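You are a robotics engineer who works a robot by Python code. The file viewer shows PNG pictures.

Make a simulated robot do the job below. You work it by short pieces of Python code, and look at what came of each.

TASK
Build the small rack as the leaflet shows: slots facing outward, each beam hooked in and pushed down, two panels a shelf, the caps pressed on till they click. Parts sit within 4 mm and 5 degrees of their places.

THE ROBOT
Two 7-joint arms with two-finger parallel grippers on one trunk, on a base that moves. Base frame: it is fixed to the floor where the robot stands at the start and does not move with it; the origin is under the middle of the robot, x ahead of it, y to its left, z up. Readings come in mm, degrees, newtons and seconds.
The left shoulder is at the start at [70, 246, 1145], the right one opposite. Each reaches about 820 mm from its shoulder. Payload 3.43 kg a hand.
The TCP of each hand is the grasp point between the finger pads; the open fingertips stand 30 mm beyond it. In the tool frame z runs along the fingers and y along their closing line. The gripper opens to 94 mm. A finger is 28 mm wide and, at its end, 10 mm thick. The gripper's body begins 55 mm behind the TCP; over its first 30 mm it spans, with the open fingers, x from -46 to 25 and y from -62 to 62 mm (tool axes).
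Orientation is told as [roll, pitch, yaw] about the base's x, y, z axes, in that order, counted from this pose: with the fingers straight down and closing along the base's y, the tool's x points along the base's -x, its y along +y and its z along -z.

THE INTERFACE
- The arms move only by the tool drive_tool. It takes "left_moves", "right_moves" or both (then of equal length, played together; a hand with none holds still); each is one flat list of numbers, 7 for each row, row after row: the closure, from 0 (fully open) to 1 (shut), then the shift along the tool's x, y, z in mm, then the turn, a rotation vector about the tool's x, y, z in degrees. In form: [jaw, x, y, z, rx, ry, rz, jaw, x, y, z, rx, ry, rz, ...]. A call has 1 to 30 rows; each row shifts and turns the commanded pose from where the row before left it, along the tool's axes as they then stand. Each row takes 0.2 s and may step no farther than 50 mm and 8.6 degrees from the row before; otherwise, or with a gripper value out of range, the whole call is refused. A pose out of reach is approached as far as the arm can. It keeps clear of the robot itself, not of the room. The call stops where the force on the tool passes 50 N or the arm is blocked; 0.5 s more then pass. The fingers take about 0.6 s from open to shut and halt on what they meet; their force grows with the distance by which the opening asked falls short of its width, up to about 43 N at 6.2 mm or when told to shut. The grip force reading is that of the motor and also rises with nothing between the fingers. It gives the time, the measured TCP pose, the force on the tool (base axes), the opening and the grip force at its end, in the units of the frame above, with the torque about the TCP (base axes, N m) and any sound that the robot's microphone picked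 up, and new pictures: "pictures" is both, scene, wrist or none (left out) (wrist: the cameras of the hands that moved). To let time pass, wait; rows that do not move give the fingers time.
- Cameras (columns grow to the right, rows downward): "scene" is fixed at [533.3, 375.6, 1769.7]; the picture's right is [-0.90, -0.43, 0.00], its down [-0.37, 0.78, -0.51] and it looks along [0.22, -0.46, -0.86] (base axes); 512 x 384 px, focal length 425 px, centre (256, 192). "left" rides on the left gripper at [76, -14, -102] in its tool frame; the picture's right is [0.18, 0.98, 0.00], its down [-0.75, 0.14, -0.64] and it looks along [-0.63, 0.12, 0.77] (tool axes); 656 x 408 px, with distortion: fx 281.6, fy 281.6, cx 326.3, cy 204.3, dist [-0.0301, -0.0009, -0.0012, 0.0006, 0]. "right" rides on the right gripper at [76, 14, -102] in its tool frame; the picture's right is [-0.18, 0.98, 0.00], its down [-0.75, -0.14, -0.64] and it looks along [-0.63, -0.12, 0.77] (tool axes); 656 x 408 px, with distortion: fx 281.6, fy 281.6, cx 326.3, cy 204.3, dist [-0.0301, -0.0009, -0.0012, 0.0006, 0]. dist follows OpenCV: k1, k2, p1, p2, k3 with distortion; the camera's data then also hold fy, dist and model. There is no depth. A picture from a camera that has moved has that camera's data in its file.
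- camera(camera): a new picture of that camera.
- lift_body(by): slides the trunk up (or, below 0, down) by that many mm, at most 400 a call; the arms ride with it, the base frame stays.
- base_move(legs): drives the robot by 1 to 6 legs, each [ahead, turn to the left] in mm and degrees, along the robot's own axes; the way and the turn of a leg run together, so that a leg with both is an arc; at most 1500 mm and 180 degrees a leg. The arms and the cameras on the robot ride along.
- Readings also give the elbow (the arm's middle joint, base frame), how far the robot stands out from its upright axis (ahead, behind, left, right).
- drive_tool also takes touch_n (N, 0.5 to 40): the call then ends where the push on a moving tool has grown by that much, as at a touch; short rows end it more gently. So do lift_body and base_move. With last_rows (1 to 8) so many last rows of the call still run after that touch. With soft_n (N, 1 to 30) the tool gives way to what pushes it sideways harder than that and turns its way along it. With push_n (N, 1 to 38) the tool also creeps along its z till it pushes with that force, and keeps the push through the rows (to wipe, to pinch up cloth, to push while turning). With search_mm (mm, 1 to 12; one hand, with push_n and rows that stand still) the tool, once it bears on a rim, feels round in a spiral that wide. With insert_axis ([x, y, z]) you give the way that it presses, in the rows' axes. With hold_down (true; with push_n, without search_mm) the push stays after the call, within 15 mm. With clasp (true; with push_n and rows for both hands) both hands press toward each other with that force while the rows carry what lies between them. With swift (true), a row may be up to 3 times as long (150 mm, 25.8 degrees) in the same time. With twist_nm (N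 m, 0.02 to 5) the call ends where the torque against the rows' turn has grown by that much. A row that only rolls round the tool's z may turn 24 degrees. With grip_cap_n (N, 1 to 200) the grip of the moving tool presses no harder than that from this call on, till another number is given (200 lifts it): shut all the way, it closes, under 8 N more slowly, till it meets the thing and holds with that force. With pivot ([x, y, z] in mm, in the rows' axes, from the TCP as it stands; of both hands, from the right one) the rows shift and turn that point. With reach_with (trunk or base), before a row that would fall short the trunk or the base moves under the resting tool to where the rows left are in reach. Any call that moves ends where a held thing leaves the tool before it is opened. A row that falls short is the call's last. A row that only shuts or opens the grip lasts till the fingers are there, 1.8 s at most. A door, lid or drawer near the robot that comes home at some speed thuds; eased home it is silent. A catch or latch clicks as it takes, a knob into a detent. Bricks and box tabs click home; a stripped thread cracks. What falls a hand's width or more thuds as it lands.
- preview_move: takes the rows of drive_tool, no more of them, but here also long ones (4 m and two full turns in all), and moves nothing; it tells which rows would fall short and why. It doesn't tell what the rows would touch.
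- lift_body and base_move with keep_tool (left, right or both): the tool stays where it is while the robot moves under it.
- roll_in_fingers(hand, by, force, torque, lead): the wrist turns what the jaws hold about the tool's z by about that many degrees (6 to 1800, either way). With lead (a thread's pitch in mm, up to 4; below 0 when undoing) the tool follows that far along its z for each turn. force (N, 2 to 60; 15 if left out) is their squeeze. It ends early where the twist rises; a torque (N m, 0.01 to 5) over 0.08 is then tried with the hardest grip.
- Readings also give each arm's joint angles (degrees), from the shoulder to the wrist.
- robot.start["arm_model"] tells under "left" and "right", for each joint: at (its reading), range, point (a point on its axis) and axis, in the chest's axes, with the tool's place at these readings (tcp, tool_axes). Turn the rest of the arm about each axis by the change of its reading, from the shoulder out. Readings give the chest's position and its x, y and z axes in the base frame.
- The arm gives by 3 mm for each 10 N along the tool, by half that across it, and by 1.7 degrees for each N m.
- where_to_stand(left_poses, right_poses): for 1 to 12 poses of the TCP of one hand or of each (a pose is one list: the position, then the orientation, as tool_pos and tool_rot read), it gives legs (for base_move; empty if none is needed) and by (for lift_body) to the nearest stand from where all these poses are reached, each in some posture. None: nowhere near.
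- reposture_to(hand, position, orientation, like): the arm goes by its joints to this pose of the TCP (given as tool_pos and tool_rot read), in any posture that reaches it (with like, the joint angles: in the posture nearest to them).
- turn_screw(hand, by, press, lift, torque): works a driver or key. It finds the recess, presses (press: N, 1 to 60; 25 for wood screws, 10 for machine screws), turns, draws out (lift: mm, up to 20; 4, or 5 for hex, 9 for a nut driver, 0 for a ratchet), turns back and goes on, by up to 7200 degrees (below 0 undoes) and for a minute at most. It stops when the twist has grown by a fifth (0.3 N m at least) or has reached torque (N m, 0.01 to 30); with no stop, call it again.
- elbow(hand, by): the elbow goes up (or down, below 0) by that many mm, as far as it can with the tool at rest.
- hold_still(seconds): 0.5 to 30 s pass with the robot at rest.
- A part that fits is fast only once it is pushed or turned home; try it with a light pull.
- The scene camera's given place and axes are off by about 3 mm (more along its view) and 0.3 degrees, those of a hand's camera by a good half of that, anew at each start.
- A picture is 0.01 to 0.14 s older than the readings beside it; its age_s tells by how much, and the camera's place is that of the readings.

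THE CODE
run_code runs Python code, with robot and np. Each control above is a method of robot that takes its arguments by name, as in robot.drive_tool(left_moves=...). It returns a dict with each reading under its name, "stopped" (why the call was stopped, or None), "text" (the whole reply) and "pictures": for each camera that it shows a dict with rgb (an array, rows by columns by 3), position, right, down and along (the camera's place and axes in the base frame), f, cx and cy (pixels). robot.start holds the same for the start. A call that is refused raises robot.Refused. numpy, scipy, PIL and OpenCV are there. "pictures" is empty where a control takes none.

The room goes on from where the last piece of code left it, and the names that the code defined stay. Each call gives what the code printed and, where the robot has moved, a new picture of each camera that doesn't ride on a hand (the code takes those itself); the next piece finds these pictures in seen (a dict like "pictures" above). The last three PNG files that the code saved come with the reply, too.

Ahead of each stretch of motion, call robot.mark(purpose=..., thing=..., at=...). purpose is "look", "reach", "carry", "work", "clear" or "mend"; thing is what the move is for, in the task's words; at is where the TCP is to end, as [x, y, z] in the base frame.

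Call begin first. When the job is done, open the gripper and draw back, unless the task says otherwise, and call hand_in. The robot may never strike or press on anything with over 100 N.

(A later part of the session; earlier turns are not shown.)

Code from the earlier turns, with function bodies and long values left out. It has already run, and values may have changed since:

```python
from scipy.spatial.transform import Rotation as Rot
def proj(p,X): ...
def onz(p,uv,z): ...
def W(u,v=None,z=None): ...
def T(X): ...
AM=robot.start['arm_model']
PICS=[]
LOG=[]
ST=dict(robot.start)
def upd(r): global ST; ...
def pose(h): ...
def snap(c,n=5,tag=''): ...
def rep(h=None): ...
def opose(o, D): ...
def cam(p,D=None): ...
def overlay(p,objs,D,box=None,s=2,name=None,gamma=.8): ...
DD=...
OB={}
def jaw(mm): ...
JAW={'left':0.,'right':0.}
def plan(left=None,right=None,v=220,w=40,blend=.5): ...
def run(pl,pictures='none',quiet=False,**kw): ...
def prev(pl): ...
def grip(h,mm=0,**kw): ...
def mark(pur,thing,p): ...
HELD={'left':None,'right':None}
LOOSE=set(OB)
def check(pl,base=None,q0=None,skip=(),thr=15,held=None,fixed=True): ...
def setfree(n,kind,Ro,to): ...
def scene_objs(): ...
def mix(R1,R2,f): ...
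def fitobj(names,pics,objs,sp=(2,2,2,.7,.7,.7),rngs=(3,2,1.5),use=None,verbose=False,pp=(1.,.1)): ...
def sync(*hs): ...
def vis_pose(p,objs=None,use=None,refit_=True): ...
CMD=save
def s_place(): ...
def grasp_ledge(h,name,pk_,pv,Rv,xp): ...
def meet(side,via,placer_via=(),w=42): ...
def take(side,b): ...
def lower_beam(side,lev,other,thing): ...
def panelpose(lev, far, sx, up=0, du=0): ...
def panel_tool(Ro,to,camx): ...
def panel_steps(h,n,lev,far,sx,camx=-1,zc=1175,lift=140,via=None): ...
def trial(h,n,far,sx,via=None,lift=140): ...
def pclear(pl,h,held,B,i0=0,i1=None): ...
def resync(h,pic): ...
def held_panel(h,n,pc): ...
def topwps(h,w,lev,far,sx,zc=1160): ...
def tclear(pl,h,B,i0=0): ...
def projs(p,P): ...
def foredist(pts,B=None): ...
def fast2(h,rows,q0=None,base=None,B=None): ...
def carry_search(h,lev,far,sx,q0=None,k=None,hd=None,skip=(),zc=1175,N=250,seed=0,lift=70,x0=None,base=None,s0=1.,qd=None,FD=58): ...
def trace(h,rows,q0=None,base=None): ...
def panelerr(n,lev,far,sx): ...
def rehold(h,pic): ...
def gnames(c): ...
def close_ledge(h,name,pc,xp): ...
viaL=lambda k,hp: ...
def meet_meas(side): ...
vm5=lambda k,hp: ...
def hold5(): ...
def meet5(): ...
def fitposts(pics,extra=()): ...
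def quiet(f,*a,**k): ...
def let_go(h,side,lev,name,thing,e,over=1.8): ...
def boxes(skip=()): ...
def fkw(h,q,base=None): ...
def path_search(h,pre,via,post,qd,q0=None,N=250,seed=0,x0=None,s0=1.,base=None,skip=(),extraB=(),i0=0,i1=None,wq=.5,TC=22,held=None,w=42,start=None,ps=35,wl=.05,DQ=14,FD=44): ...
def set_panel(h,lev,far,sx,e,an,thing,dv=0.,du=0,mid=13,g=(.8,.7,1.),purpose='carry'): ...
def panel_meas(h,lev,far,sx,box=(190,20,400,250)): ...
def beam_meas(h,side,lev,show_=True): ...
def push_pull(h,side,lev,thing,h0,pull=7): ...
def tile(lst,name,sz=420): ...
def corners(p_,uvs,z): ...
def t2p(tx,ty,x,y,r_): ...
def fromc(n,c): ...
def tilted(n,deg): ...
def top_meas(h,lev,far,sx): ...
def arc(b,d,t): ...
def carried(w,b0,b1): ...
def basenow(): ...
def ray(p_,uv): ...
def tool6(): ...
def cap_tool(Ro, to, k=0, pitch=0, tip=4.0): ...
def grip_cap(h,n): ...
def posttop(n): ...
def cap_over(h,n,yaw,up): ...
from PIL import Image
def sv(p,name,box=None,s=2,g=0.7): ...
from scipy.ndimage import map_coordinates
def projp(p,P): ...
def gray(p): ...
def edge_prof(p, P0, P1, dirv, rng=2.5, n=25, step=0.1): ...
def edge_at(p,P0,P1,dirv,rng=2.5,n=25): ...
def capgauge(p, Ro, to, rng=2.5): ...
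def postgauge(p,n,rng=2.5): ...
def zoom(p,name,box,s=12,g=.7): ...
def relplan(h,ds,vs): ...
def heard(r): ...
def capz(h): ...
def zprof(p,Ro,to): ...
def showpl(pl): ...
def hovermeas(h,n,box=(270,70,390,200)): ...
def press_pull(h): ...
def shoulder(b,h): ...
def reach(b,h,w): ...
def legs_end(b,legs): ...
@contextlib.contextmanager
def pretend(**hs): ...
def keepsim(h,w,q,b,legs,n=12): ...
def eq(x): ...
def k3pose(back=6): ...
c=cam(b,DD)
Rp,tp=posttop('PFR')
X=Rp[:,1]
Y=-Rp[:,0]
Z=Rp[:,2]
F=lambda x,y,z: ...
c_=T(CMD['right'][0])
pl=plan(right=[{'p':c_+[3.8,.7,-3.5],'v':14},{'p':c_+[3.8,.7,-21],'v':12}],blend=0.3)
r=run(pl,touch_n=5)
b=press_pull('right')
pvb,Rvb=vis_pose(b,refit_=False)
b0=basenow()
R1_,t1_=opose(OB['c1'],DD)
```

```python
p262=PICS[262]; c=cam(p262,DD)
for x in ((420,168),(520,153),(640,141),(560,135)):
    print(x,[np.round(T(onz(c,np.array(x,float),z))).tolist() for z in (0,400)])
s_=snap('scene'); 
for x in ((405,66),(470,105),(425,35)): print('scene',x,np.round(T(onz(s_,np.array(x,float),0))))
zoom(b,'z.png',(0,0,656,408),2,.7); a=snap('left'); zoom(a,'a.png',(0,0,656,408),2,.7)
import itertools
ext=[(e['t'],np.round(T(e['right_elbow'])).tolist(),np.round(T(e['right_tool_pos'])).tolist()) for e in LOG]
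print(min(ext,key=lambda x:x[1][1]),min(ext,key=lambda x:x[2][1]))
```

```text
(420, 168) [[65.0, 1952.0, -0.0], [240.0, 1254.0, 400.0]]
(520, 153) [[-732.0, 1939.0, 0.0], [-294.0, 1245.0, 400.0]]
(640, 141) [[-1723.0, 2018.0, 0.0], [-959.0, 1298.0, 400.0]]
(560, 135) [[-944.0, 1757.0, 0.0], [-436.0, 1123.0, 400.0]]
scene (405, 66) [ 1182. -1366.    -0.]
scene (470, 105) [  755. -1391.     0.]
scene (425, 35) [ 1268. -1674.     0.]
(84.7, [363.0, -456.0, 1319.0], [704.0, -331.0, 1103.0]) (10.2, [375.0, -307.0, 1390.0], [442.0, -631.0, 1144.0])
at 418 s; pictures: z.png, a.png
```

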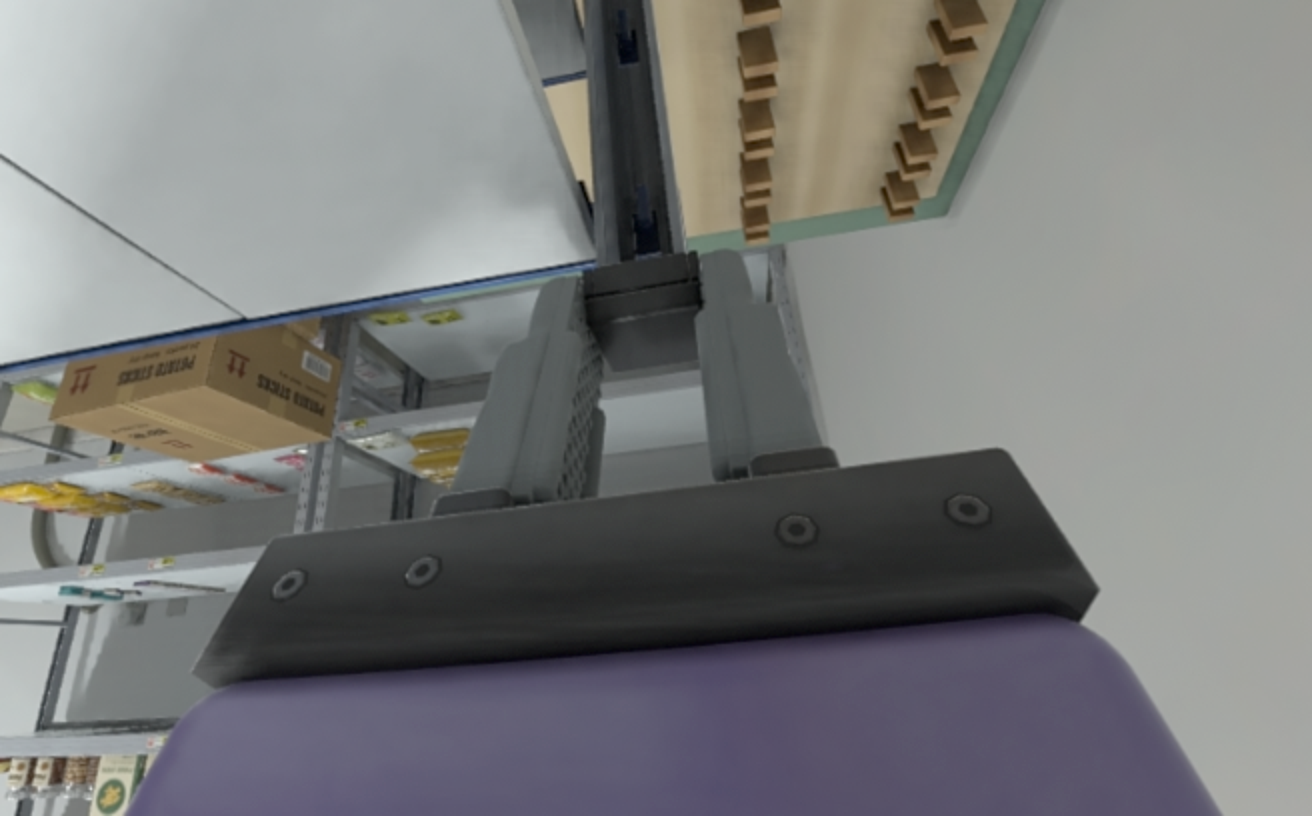

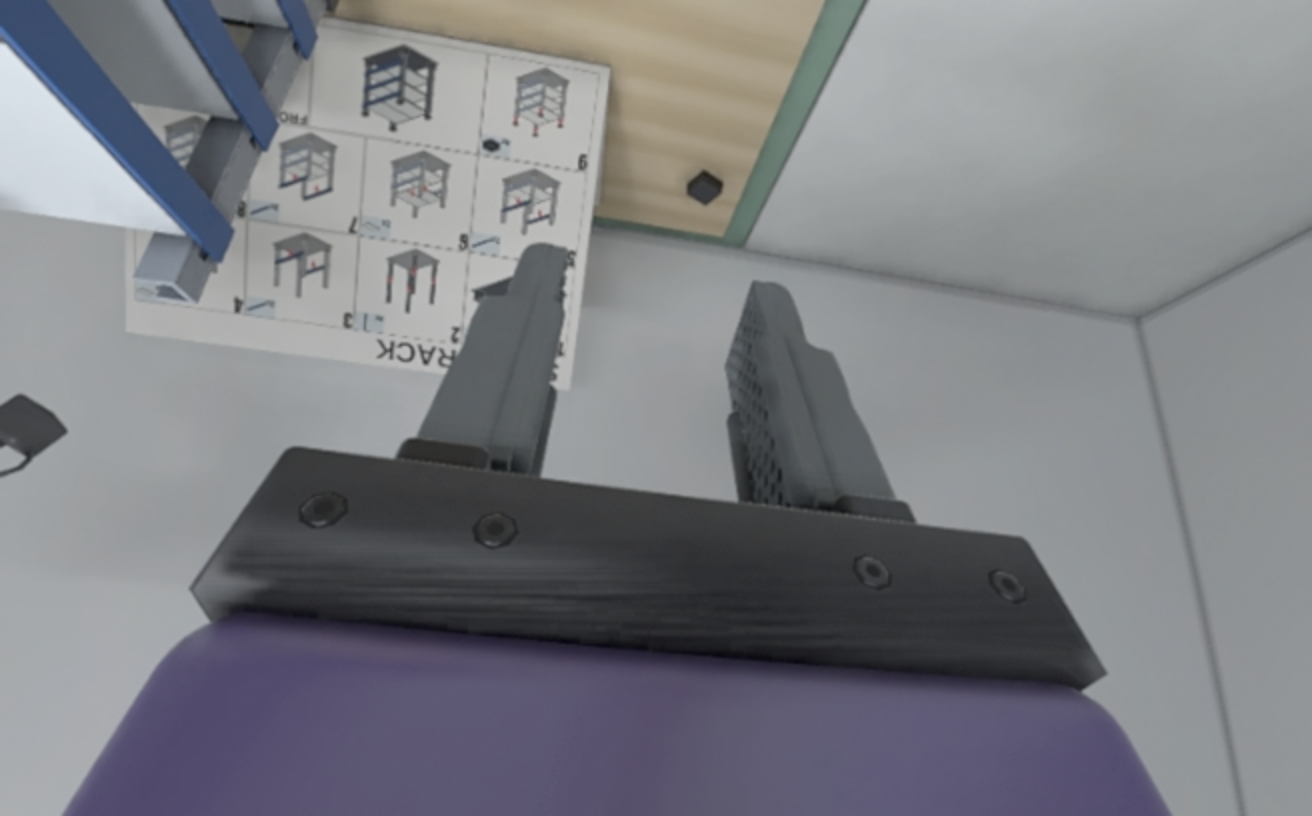

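```python
sync('left','right'); b0=basenow(); cR=T(CMD['right'][0]); zR=T(CMD['right'][1][:,2])
a=snap('left',8); fitobj([],[a],scene_objs(),pp=(1,.1),rngs=(4,2.5,1.5)); fitobj(['c1'],[a],[OB['c1']],sp=(3,3,3,3,3,3),pp=(.1,.02),rngs=(3,2,1.5)); R1_,t1_=opose(OB['c1'],DD)
k1=cap_tool(R1_,t1_,0,35,3.5); z1=T(k1['R'][:,2])
for pp in ((850,460,1130),(820,520,1130),(800,560,1150)):
    pre1={'p':np.array(pp,float),'R':k1['R'],'j':jaw(46)}
    with pretend():
        JAW['right']=jaw(46)
        pl=plan(left=[pre1],right=[{'p':cR-zR*10+[0,0,30],'v':120},{'p':cR+[-25,10,75]}])
    print('=====',pp); res=check(pl,thr=40)
    q2,b1=keepsim('left',pre1,res['left'],b0,[[0,-55]],n=24); print('after turn',np.round(q2))
    b2=b1[:3]+(b1[3]-140,); w2=dict(pre1,p=pre1['p']-[0,0,140]); wR=carried({'p':cR+[-25,10,75],'R':CMD['right'][1]},b0,b2); print('right',np.round(wR['p']))
    with pretend(left=w2,right=wR):
        pl2=plan(left=[{'p':k1['p']-z1*48},{'p':k1['p'],'v':60}]); res2=check(pl2,base=b2,q0={'left':q2,'right':res['right']},thr=50)
```

```text
275 left [0.53, 0.66, 0.18, 0.0, 0.03, 0.06]
c1.u 1069.40(0.93), c1.v 509.86(0.92), c1.a -27.51(2.87)
275 left [0.0, 0.0, 0.0, 0.0, -0.0, 0.0]
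===== (850, 460, 1130)
rows 7 ik err 0.0 joint margin {'left': [37, 2, 6], 'right': [10, 1, 6]} end q {'left': [91, 14, 98, 51, -60, -75, -3], 'right': [160, 12, -3, 93, -5, -98, 155]}
  near: right tip-c3 6.1@0; right tip-PFR 9.7@0; right finger-c3 15.7@0; right finger-PFR 25.2@0; right tip-S2f 26.4@0; right tip-R2b 37.8@0
after turn [ 92. 119.  96. 111. -60. -74.   8.]
right [ 524. -471. 1086.]
rows 12 ik err 0.0 joint margin {'left': [29, 4, 11]} end q {'left': [79, 67, 80, 31, -30, -61, -38]}
  near: left tip-table 1.9@11; left tip-c1 8.2@11; left finger-c1 11.3@11; left finger-table 19.3@11
===== (820, 520, 1130)
rows 7 ik err 0.0 joint margin {'left': [42, 4, 0], 'right': [10, 1, 6]} end q {'left': [90, 22, 98, 54, -57, -77, -7], 'right': [160, 12, -3, 93, -5, -98, 155]}
  near: right tip-c3 6.1@0; right tip-PFR 9.7@0; right finger-c3 15.7@0; right finger-PFR 25.2@0; right tip-S2f 26.4@0; right tip-R2b 37.8@0
after turn [ 91. 126.  96. 107. -53. -76.  -3.]
right [ 524. -471. 1086.]
rows 12 ik err 0.0 joint margin {'left': [23, 2, 0]} end q {'left': [79, 67, 80, 31, -30, -61, -38]}
  near: left tip-table 1.9@11; left tip-c1 8.2@11; left finger-c1 11.3@11; left finger-table 19.3@11
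===== (800, 560, 1150)
rows 7 ik err 0.0 joint margin {'left': [42, 4, 0], 'right': [10, 1, 6]} end q {'left': [92, 26, 99, 54, -53, -82, -10], 'right': [160, 12, -3, 93, -5, -98, 155]}
  near: right tip-c3 6.1@0; right tip-PFR 9.7@0; right finger-c3 15.7@0; right finger-PFR 25.2@0; right tip-S2f 26.4@0; right tip-R2b 37.8@0
after turn [ 93. 129.  99. 103. -48. -84.  -6.]
right [ 524. -471. 1086.]
rows 13 ik err 0.0 joint margin {'left': [20, 2, 0]} end q {'left': [80, 67, 79, 31, -29, -61, -38]}
  near: left tip-table 1.9@12; left tip-c1 8.2@12; left finger-c1 11.3@12; left finger-table 19.3@12
at 418 s; pictures: none, as the robot has not moved
```

```python
mark('clear','cap',cR+[-25,10,85]); grip('right',46); cR=T(CMD['right'][0])
pre1={'p':np.array([845,480,1140.]),'R':k1['R'],'j':jaw(46)}
pl=plan(left=[pre1],right=[{'p':cR-zR*10+[0,0,30],'v':120},{'p':cR+[-25,10,80]}]); check(pl,thr=20); assert len(pl['left'])<10
mark('reach','cap',pre1['p']); r=run(pl)
assert r['stopped'] is None and T(ST['right_tool_pos'])[2]>1220
r=robot.base_move(legs=[[0,-57]],keep_tool='left'); upd(r); sync('left','right'); rep(); print(r['text'].split('\n')[-2:], np.round(T(ST['right_elbow'])),np.round(T(ST['left_elbow'])))
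```

```text
right grip 45.8 0.0 F [-0.9  0.2  0.1] stopped None
rows 7 ik err 0.0 joint margin {'left': [38, 2, 6], 'right': [10, 1, 6]} end q {'left': [91, 15, 98, 49, -58, -77, -5], 'right': [160, 11, -3, 92, -5, -99, 155]}
  near: right tip-c3 6.1@0; right tip-PFR 9.8@0; right finger-c3 15.8@0
>> ["left joints allow a turn about the tool's z of: [170.0, -200.0]", "right joints allow a turn about the tool's z of: [40.0, -360.0]"]
left err [ 0.2  1.1 -0.4] [-0.19, -0.01, -0.0]
left uvz [ 845.2  481.1 1139.6] z [0.509, -0.268, -0.818] x [-0.726, 0.377, -0.575] F [-0.3 -0.2  0. ] M [-0.01, -0.02, 0.01] open 46.0 0.1 q [91.5, 14.6, 97.7, 49.2, -57.4, -77.0, -4.9]
t 421.2 base [257.5  86.8] 31.1 chest z 1244.1 stopped None
right err [1.4 0.4 0.5] [-0.0, 0.0, 0.0]
right uvz [ 868.8  -14.7 1232. ] z [0.002, -0.463, -0.886] x [-0.008, 0.886, -0.463] F [-0.3  0.9  0.1] M [0.03, 0.0, 0.0] open 45.8 0.1 q [159.5, 7.4, -6.3, 91.4, -1.3, -96.5, 150.3]
t 421.2 base [257.5  86.8] 31.1 chest z 1244.1 stopped None
left uvz [ 841.3  484.9 1139.3] z [0.51, -0.266, -0.818] x [-0.728, 0.374, -0.575] F [ 0.5  0.3 -0.5] M [0.02, 0.01, 0.01] open 46.0 0.1 q [94.3, 123.7, 95.8, 109.4, -56.9, -77.9, 4.5]
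right uvz [ 510.5 -477.2 1231.6] z [-0.39, -0.253, -0.885] x [0.737, 0.49, -0.465] F [ 0.   0.4 -0.4] M [0.01, 0.01, 0.01] open 45.8 0.1 q [159.1, 7.0, -6.7, 91.2, -0.7, -96.5, 150.3]
t 430.0 base [258.9  83.8] -25.4 chest z 1244.9 stopped None
['chest position: [272.7, -20.9, 1244.9]', 'chest axes: [[0.6666, -0.7454, -0.0002], [0.7454, 0.6666, -0.0001], [0.0003, -0.0001, 1.0]]'] [ 320. -256. 1503.] [ 413.  571. 1239.]
at 430 s; pictures: scene
```

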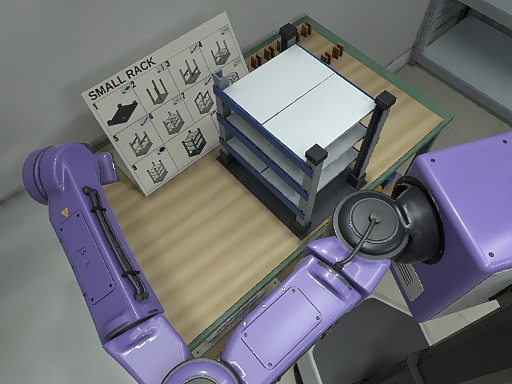

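```python
mark('reach','cap',T(CMD['left'][0])-[0,0,150])
r=robot.lift_body(by=-150); upd(r); sync('left','right'); print(r['stopped'],r['text'].split('\n')[-1],np.round(basenow(),1))
k1=cap_tool(R1_,t1_,0,35,4.5); z1=T(k1['R'][:,2]); hv1={'p':k1['p']-z1*48,'R':k1['R']}
pl=plan(left=[hv1]); check(pl,thr=60); print(reach(basenow(),'left',k1)); assert r['stopped'] is None and len(pl['left'])<12
mark('reach','cap',hv1['p']); r=run(pl)
a=snap('left',8); overlay(a,[OB['c1']],DD,box=(250,50,450,220),s=6,name='o.png',gamma=.6); zoom(a,'a.png',(0,0,656,408),2,.7)
```

```text
None chest axes: [[0.6669, -0.7452, 0.0001], [0.7452, 0.6669, -0.0001], [0.0, 0.0001, 1.0]] [ 258.9   83.8  -25.4 1096.1]
rows 8 ik err 0.0 joint margin {'left': [25, 2, 0]} end q {'left': [91, 82, 76, 49, -40, -63, -28]}
  near: left tip-c1 35.1@7; left tip-table 42.2@7; left finger-c1 56.7@7; left finger-table 59.7@7
613.653584865941
>> ["left joints allow a turn about the tool's z of: [140.0, -200.0]"]
left err [ 0.4  1.4 -1.4] [-0.07, 0.04, -0.14]
left uvz [1032.2  530.9  883.7] z [0.507, -0.267, -0.819] x [-0.726, 0.38, -0.574] F [-0.6  0.2 -0.3] M [-0.02, 0.05, 0.01] open 46.0 0.0 q [91.1, 81.6, 76.2, 48.7, -39.7, -62.9, -28.9]
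t 434.4 base [258.9  83.8] -25.4 chest z 1096.1 stopped None
at 434 s; pictures: scene, o.png, a.png
```

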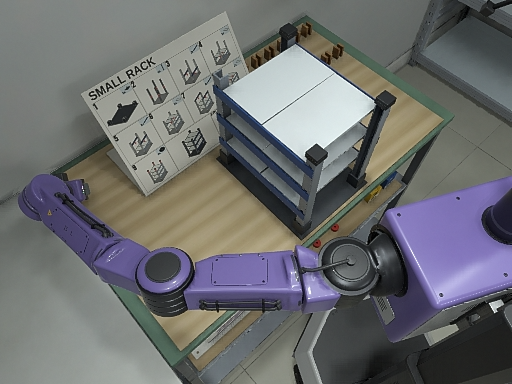

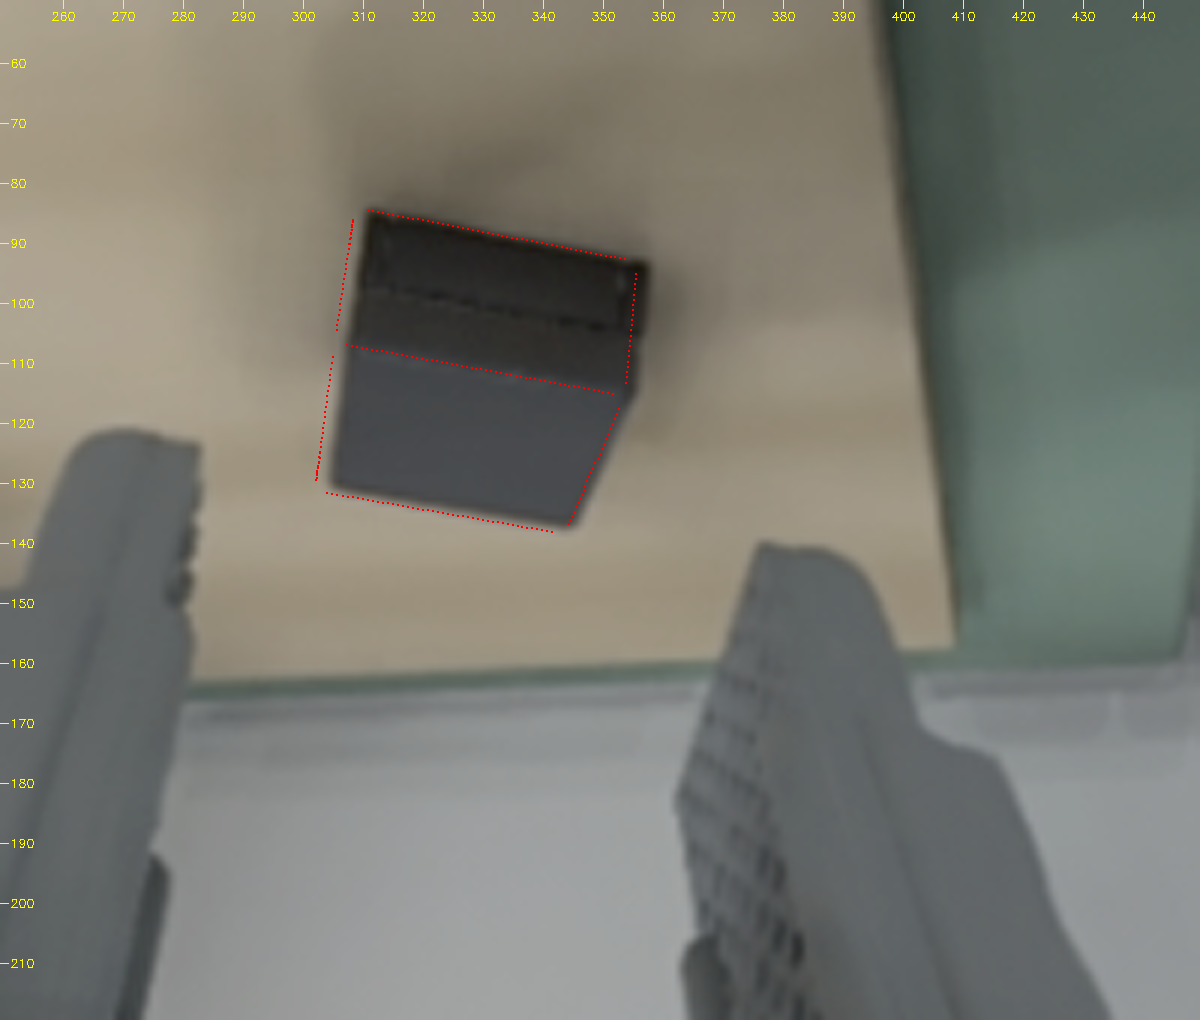

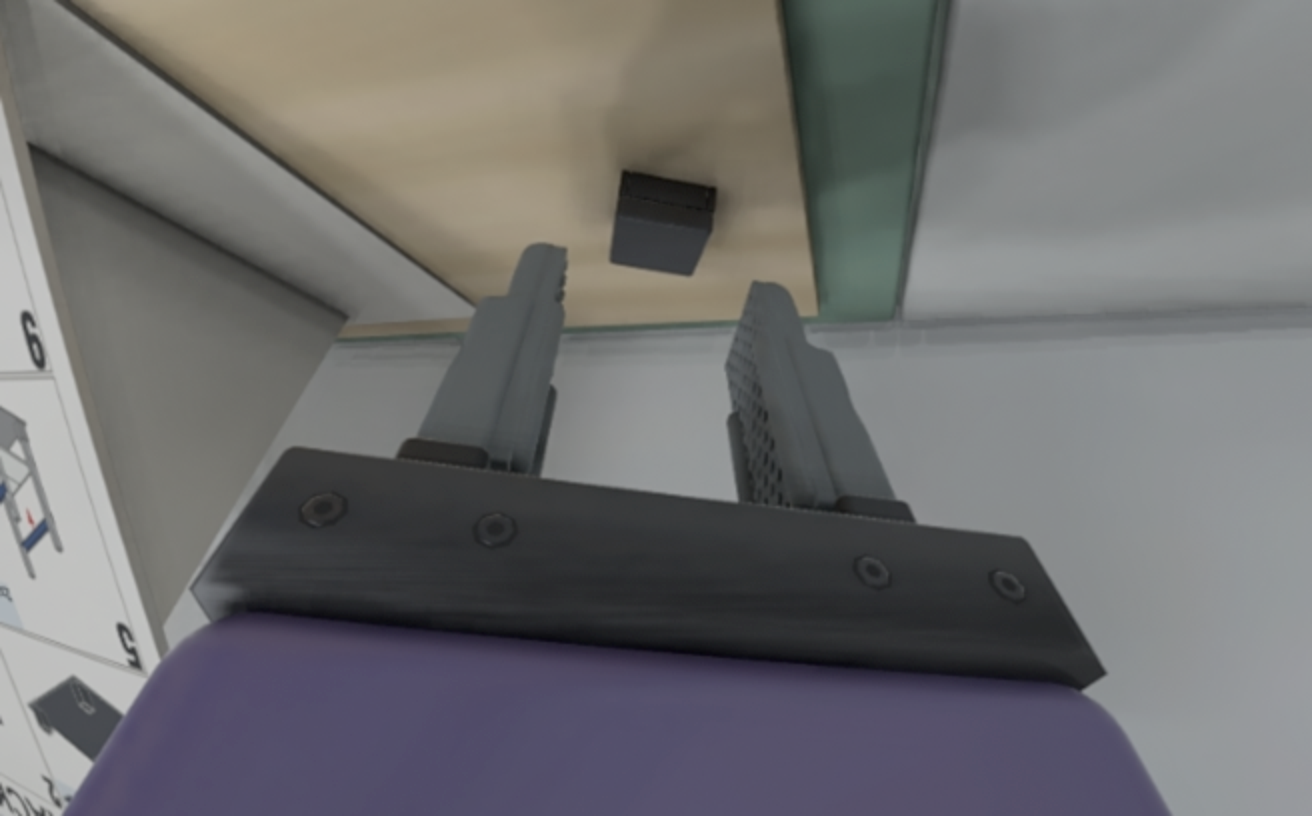

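```python
fitobj(['c1'],[a],[OB['c1']],sp=(2,2,2,2,2,2),pp=(.1,.02),rngs=(3,2,1.5)); R1_,t1_=opose(OB['c1'],DD); capgauge(a,R1_,t1_)
pv,Rv=vis_pose(a,refit_=False); off=T(CMD['left'][0])-T(pv); print('off',off)
k1=cap_tool(R1_,t1_,0,35,4.0); k1['p']=k1['p']+1.5*T(R1_[:,0]); print(k1['p'])
pl=plan(left=[{'p':k1['p']+off-z1*14,'R':k1['R'],'v':90},{'p':k1['p']+off,'v':45}]); check(pl,thr=15); assert len(pl['left'])<10 and np.abs(off).max()<4
mark('reach','cap',k1['p']); r=run(pl)
a=snap('left',8); overlay(a,[OB['c1']],DD,box=(250,70,450,220),s=6,name='o.png',gamma=.6); a_c1=a
```

```text
c1.u 1069.67(0.26), c1.v 511.06(0.18), c1.a -27.53(0.49)
276 left [-0.0, -0.0, 0.01, -0.0, -0.0, -0.0]
 near bottom L [(0.35, 1.5)] R [(0.2, 1.1)]
 near top [(-2.1, 0.1), (-0.25, -0.3)]
 far top L [(-0.05, -5.6)] R [(-0.25, -6.3)]
 side +y [(0.25, 5.5)]  side -y [(-0.65, -1.9)]
 top +y [(0.25, 9.2)]  top -y [(-0.15, -6.6)]
 X [-0.9  0.5  0. ] Y [-0.5 -0.9  0. ]
off [-0.6  1.   1.4]
[1057.8  517.3  845.3]
rows 6 ik err 0.0 joint margin {'left': [32, 4, 5]} end q {'left': [83, 71, 76, 34, -29, -61, -37]}
  near: left tip-table 3.8@5; left tip-c1 7.6@5; left finger-c1 11.8@5
>> ["left joints allow a turn about the tool's z of: [140.0, -210.0]"]
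left err [ 1.7 -0.2 -1.6] [-0.07, 0.04, -0.13]
left uvz [1058.8  518.   845.1] z [0.507, -0.267, -0.819] x [-0.726, 0.38, -0.574] F [0.9 0.  0.1] M [0.0, -0.03, 0.02] open 46.0 0.0 q [82.5, 70.7, 75.7, 33.5, -28.3, -60.9, -37.5]
t 435.8 base [258.9  83.8] -25.4 chest z 1096.1 stopped None
at 436 s; pictures: scene, o.png
```

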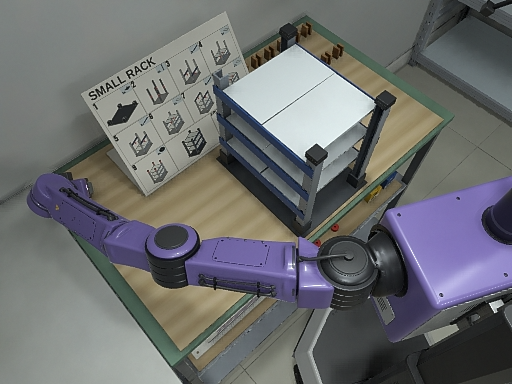

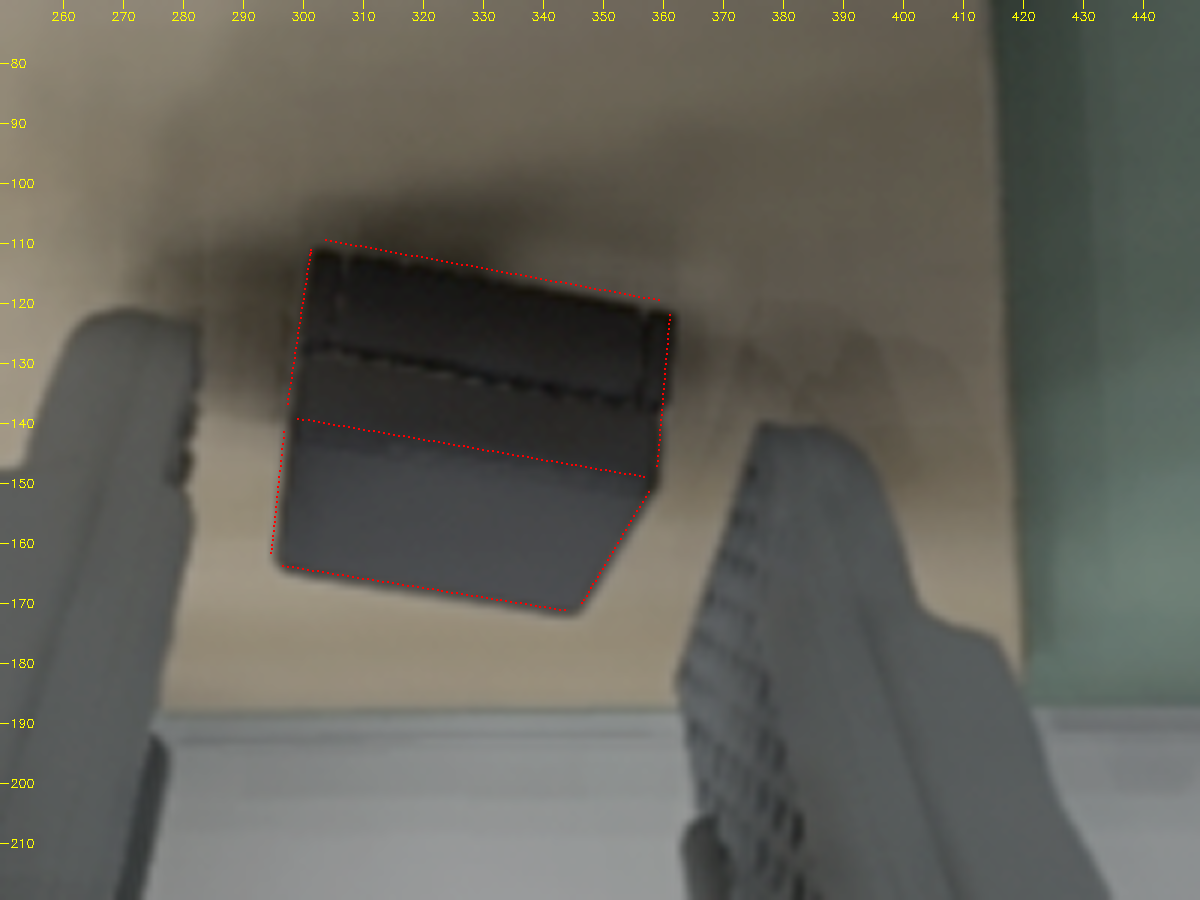

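```python
grip_cap('left','c1')
a=snap('left',8); pv,Rv=vis_pose(a,refit_=False)
Rc_=Rv@HELD['left']['R']; tc=pv+Rv@HELD['left']['t']; print(np.round(T(tc),2)); capgauge(a,Rc_,tc); zprof(a,Rc_,tc); zoom(a,'b.png',(270,90,390,200),8,.6)
sync('left'); cL=T(CMD['left'][0]); RL=CMD['left'][1]; zL=T(RL[:,2]); PL={}
for yaw in (0,-90):
    hvL=cap_over('left','PFL',yaw,10); print('===',yaw,np.round(hvL['p'],1),np.round(T(hvL['R'][:,2]),2))
    wl=[{'p':cL-zL*40+[0,0,15],'v':160},{'p':np.array([960,500,1090.]),'R':mix(RL,hvL['R'],.25)},{'p':np.array([900,330,1205.]),'R':mix(RL,hvL['R'],.7)},{'p':hvL['p']+[0,12,24],'R':hvL['R']},{'p':hvL['p'],'R':hvL['R'],'v':70}]
    pl=plan(left=wl); PL[yaw]=(pl,hvL); check(pl,thr=60); prev(pl)
```

```text
278 left [-0.01, -0.39, -0.89, 0.01, 0.02, -0.0]
c1.u 1070.76(0.29), c1.v 510.97(0.19), c1.a -27.54(0.63)
278 left [-0.01, 0.01, -0.06, 0.0, 0.01, -0.0]
cap in tool before [9.1, -0.2, 38.92]
left grip 29.6 42.9 F [-0.3  0.3  0.6] stopped None
[9.1, 0.01, 38.92]
[1071.   511.5  810.3]
 near bottom L [(-0.2, 0.2), (2.1, 0.1)] R [(-0.55, 0.3)]
 near top [(-1.45, -0.1)]
 far top L [(-2.2, -4.4)] R []
 side +y [(0.15, 1.0)]  side -y [(-0.95, -0.6)]
 top +y [(0.75, 0.8)]  top -y [(-1.5, 0.8), (-0.55, -1.1)]
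 X [-0.9  0.5 -0. ] Y [-0.5 -0.9 -0. ]
-3:26 -2.5:24 -2:22 -1.5:20 -1:18 -0.5:16 0:15 0.5:10 1:5 1.5:4 2:4 2.5:5 3:5 3.5:6 4:6 4.5:7 5:7 5.5:8 6:8 6.5:9 7:10 7.5:10 8:11 8.5:11 9:7 9.5:5 10:10 10.5:12 11:12 11.5:13 12:13 12.5:13 13:13 13.5:13 14:14 14.5:14 15:14 15.5:15 16:16 16.5:17 17:18 17.5:19 18:22 18.5:25 19:26 19.5:26 20:27 20.5:27 21:27 21.5:28
=== 0 [ 879.1  157.6 1171.6] [ 0.6 -0.  -0.8]
rows 20 ik err 0.0 joint margin {'left': [33, 4, 0]} end q {'left': [121, 62, 92, 104, -57, -124, 106]}
  near: left held-table 3.6@0; left tip-table 8.1@0; left held-PFL 10.2@19; left tip-PFL 14.7@19; left finger-table 25.6@0; left finger-PFL 33.8@19; left held-S2f 39.0@19; left held-L2b 39.6@19; left tip-S2f 44.1@19; left tip-L2b 44.2@19; left cam-table 58.4@0
20 rows: every row is in reach
=== -90 [ 894.1  172.4 1171.6] [-0.  -0.6 -0.8]
rows 20 ik err 0.0 joint margin {'left': [33, 4, 0]} end q {'left': [115, 65, 95, 78, -20, -115, -3]}
  near: left held-table 3.5@0; left tip-table 8.0@0; left held-PFL 10.2@19; left tip-PFL 14.7@19; left finger-table 25.4@0; left finger-PFL 33.8@19; left held-S2f 39.0@19; left held-L2b 39.6@19; left tip-S2f 43.5@19; left tip-L2b 44.4@19; left cam-table 58.3@0
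20 rows: every row is in reach
at 436 s; pictures: scene, b.png
```

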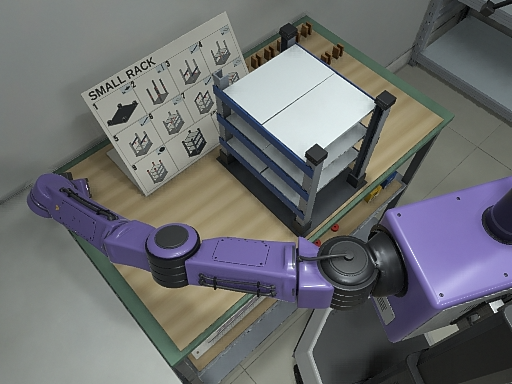

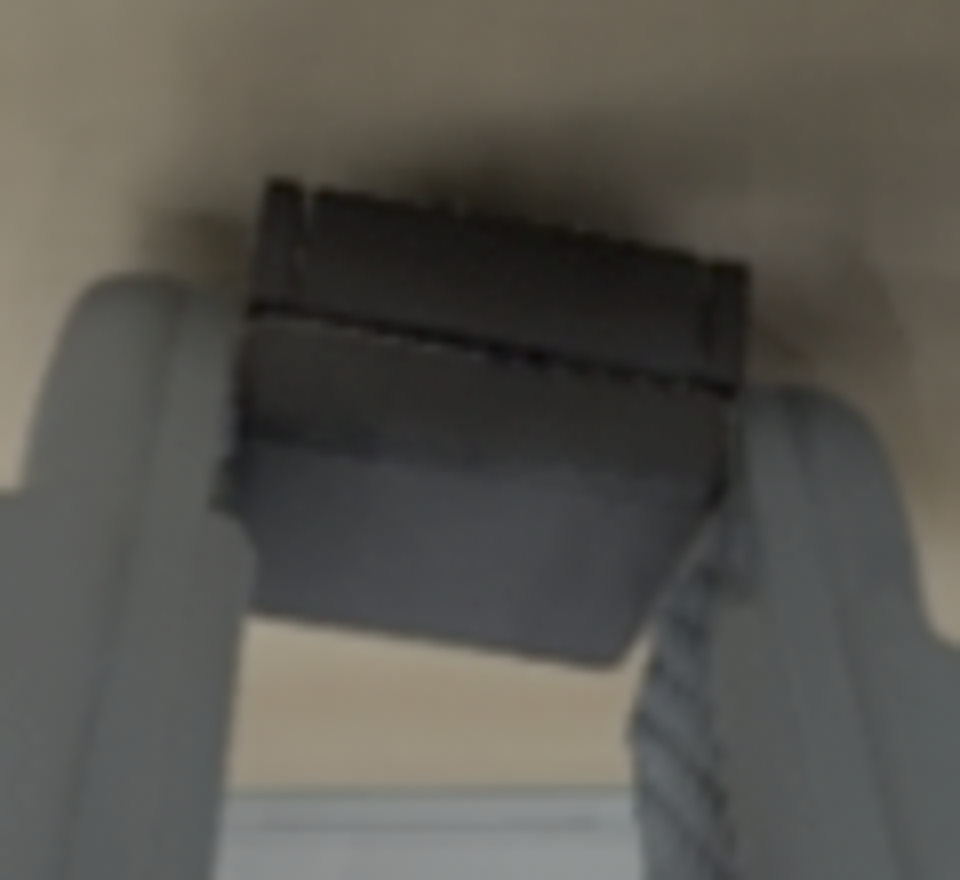

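```python
dirx=np.array([*(zL[:2]),0.]); dirx/=np.linalg.norm(dirx); HELD['left']['t']=HELD['left']['t']+Rv.T@(W(-dirx*0.35+np.array([0,0,.36]))-W(np.zeros(3)))
pl,hvL=PL[-90]; mark('carry','cap',hvL['p']); r=run(pl)
a,pv,Rv=hovermeas('left','PFL',box=(270,60,390,190)); overlay(a,scene_objs(),DD,s=2,name='o2.png',gamma=.7)
```

```text
>> ["left joints allow a turn about the tool's z of: [190.0, -230.0]"]
left err [-1.3  0.5  1.2] [-0.06, 0.07, -0.06]
left uvz [ 892.8  172.9 1172.8] z [-0.005, -0.579, -0.815] x [0.001, 0.815, -0.579] F [ 0.4  0.5 -0.8] M [-0.01, -0.0, 0.0] open 29.6 43.1 q [114.6, 65.2, 96.2, 78.5, -19.8, -116.4, -2.5]
t 440.9 base [258.9  83.8] -25.4 chest z 1094.3 stopped None
280 left [1.24, 0.94, 0.64, -0.0, -0.05, -0.08]
cap [ 893.5  159.4 1136.2] axis [0. 0. 1.] [-0. -1.  0.]
 near bottom L [(-0.25, 3.5)] R [(-0.65, 1.3)]
 near top [(-1.35, -1.2)]
 far top L [(-1.85, -4.7)] R [(0.25, -0.1)]
 side +y [(0.2, 74.9)]  side -y [(-0.9, -17.2)]
 top +y [(0.6, 1.2)]  top -y [(-0.65, -2.1)]
 X [ 0.  1. -0.] Y [-1.  0.  0.]
PFL [ 894.   157.3 1124.6]  X [ 0.  1. -0.] Y [-1.  0.  0.]
 near top L [(-1.25, 2.6)] R [(-1.3, 2.7)]
 side +y [(-0.35, 5.7), (1.0, 11.5), (1.9, -9.0)]  side -y [(-1.6, -4.2), (0.15, 1.9), (2.45, -2.3)]
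 low +y [(-2.35, -0.3), (1.0, -1.1), (2.4, 0.6)]  low -y [(-2.25, -2.7), (-0.5, 0.8), (0.55, -0.8), (2.0, -0.9)]
at 441 s; pictures: scene, o.png, z.png, o2.png
```

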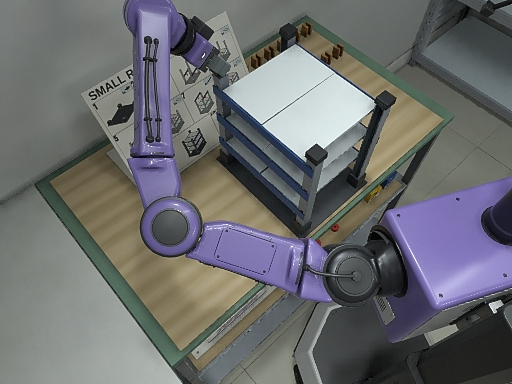

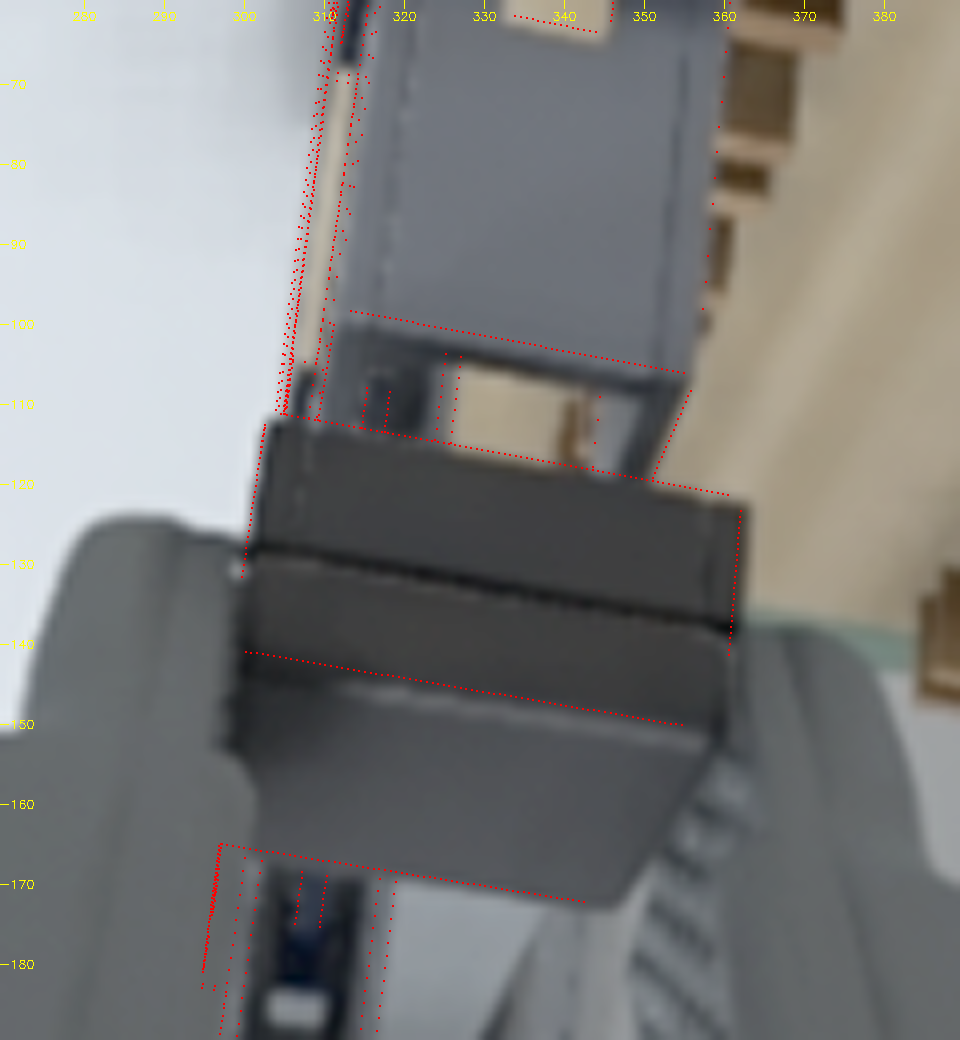

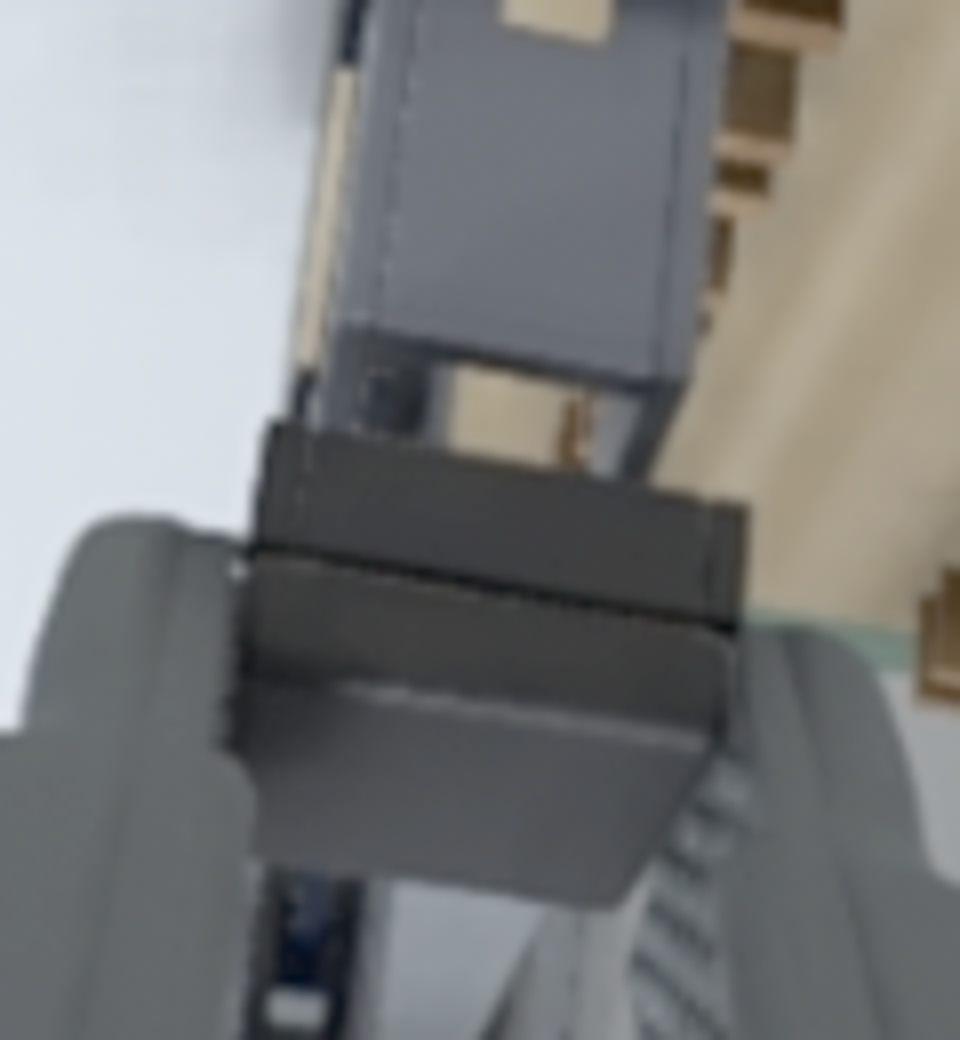

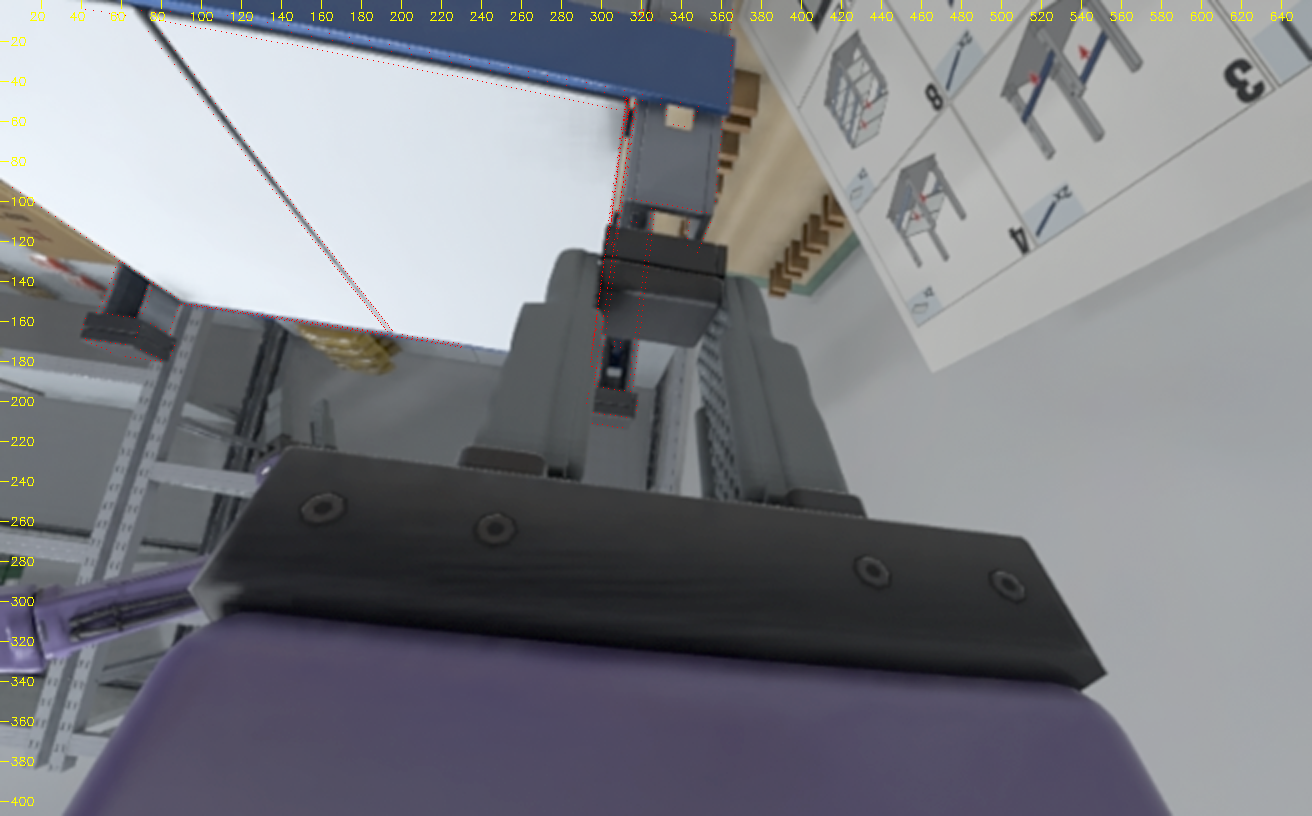

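```python
def yprof(p,n,dx,z0=-3,z1=-18,top=None):
    Ro,to=posttop(n) if top is None else top;c=cam(p,DD);k=max(range(4),key=lambda k:(Ro@Rot.from_rotvec([0,0,k*np.pi/2]).as_matrix())[:,0]@(c['position']-to));R=Ro@Rot.from_rotvec([0,0,k*np.pi/2]).as_matrix();X,Y,Z=R.T
    ys=np.arange(-15,15.01,.1);im=np.asarray(p['rgb'],float).mean(2);P=to+X*(12+dx)+ys[:,None,None]*Y+np.linspace(z0,z1,40)[None,:,None]*Z
    uv=np.asarray(proj(c,P.reshape(-1,3))).reshape(-1,2);return ys,map_coordinates(im,[uv[:,1],uv[:,0]],order=3).reshape(len(ys),-1).mean(1)
def capprof(p,h,z0=1.5,z1=7):
    pv,Rv=vis_pose(p,refit_=False);Rc_=Rv@h['R'];tc=pv+Rv@h['t'];return yprof(p,None,2.8,z0,z1,top=(Rc_,tc))
from PIL import ImageDraw
def plot(curves,name):
    I=Image.new('RGB',(1300,260*len(curves)),'white');d=ImageDraw.Draw(I)
    for j,(ys,v) in enumerate(curves):
        lo,hi=np.median(v)-25,np.median(v)+25
        for t in range(-15,16): d.line([(650+t*40,260*j),(650+t*40,260*j+255)],fill=(220,220,220) if t%3 else (150,150,150)); d.text((652+t*40,260*j),str(t),fill='blue')
        d.line([(650+y*40,260*j+250-np.clip((x-lo)/(hi-lo),0,1)*240) for y,x in zip(ys,v)],fill='red',width=2)
    I.save(name)
plot([yprof(PICS[259],'PNR',.35),yprof(a,'PFL',-1.3),yprof(a,'PFL',-1.3,-1,-6)],'pl.png')
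Rp,tp=posttop('PFL');X=Rp[:,1];Y=-Rp[:,0];Z=Rp[:,2];F=lambda x,y,z:tp+X*x+Y*y+Z*z
zs=DD['s0']+2*DD['sP']+DD['slL']/2-DD['pL']; print(zs)
for zz in (zs,zs+DD['slL']/2): print('slot top',zz,edge_at(a,F(10.7,-2,zz),F(10.7,2,zz),Z,4,8))
print('top',edge_at(a,F(10.7,-8,0),F(10.7,8,0),Z,4,8))
Rp,tp=posttop('PNR');X=-Rp[:,1];Y=Rp[:,0];Z=Rp[:,2]
for zz in (zs,zs+DD['slL']/2): print('slot top',zz,edge_at(PICS[259],F(12.35,-2,zz),F(12.35,2,zz),Z,4,8))
print('top',edge_at(PICS[259],F(12.35,-8,0),F(12.35,8,0),Z,4,8))
```

```text
-25.256583754920143
slot top -25.256583754920143 [(-0.35, -13.8)]
slot top -15.315738264506145 [(-3.6, 0.1), (-2.3, 0.1), (-0.85, 0.1), (-0.2, -0.1), (1.1, -0.1), (1.8, -0.1), (2.6, -0.2)]
top [(-0.0, -4.1), (2.1, 8.5)]
slot top -25.256583754920143 [(0.05, -24.0)]
slot top -15.315738264506145 [(-3.55, 0.1), (-1.6, 0.1), (-0.4, 0.1), (0.75, -0.1), (2.4, -0.1), (3.4, -0.0)]
top [(2.95, 12.7)]
at 441 s; pictures: pl.png
```

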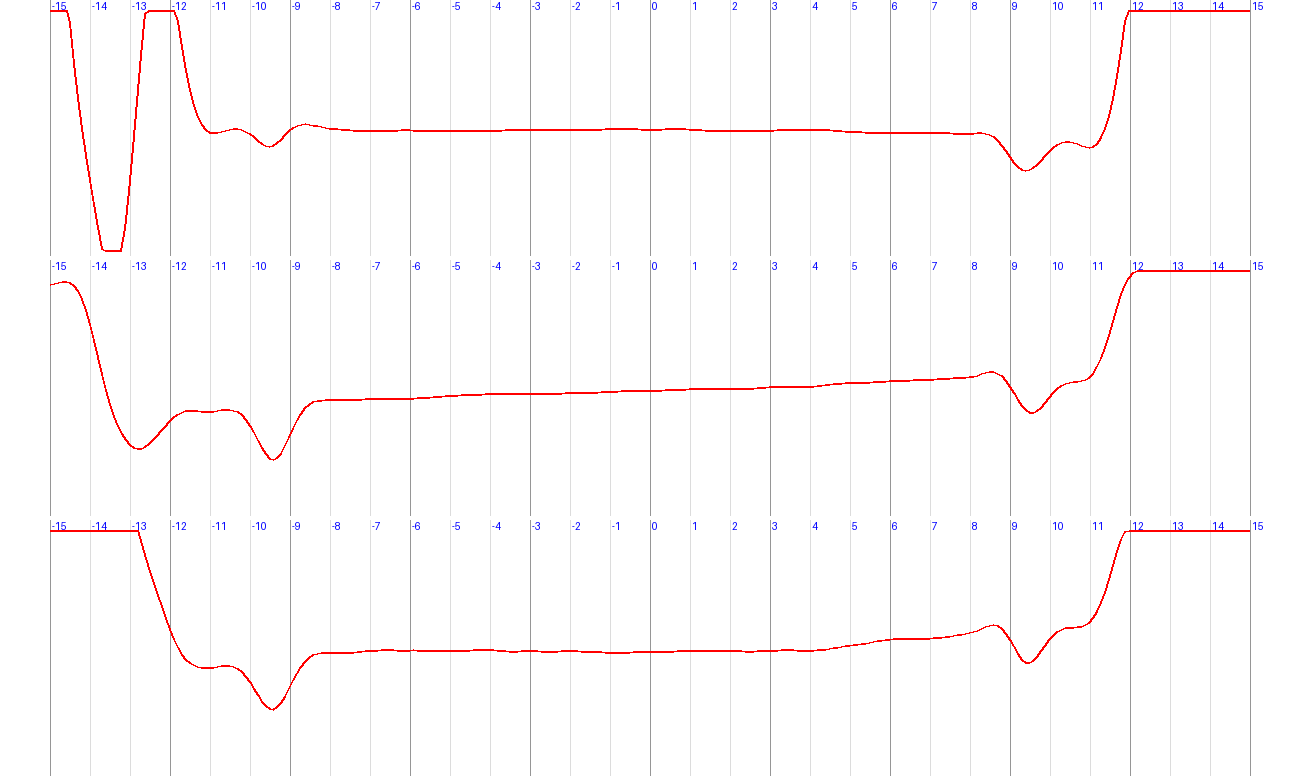

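```python
mark('carry','cap',T(pv)+np.array([.15,-2.4,-20]))
c_=T(CMD['left'][0])
pl=plan(left=[{'p':c_+[.15,-2.4,-5.5],'v':18},{'p':c_+[.15,-2.4,-23.5],'v':12}],blend=0.3); assert len(pl['left'])<16 and np.linalg.norm(T(pl['left'][-1][0])-c_)<26
r=run(pl,touch_n=5); print(heard(r)); a=capz('left'); zoom(a,'z.png',(270,60,390,190),8,.6)
```

```text
>> ["left joints allow a turn about the tool's z of: [190.0, -190.0]", 'heard: snap', "stopped in row 11 (left hand): the force on the tool changed by as much as was asked; the commanded pose now lies on the row's line, as far along as the tool got"]
left err [-0.6  1.   4.4] [0.14, -0.01, 0.0]
left uvz [ 893.6  171.  1152.5] z [-0.003, -0.576, -0.817] x [0.001, 0.817, -0.576] F [-0.4  0.8  0.6] M [0.15, -0.05, 0.01] open 29.6 42.5 q [112.9, 66.8, 95.4, 81.0, -21.9, -112.9, -4.7]
t 443.8 base [258.9  83.8] -25.4 chest z 1094.2 stopped stopped in row 11 (left hand): the force on the tool changed by as much as was asked; the commanded pose now lies on the row's line, as far along as the tool got
['heard: snap', "stopped in row 11 (left hand): the force on the tool changed by as much as was asked; the commanded pose now lies on the row's line, as far along as the tool got"]
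281 left [0.4, -0.01, -0.01, 0.08, -0.19, -0.15]
cap bottom [ 893.7  155.8 1116.8]
at 444 s; pictures: scene, z.png
```

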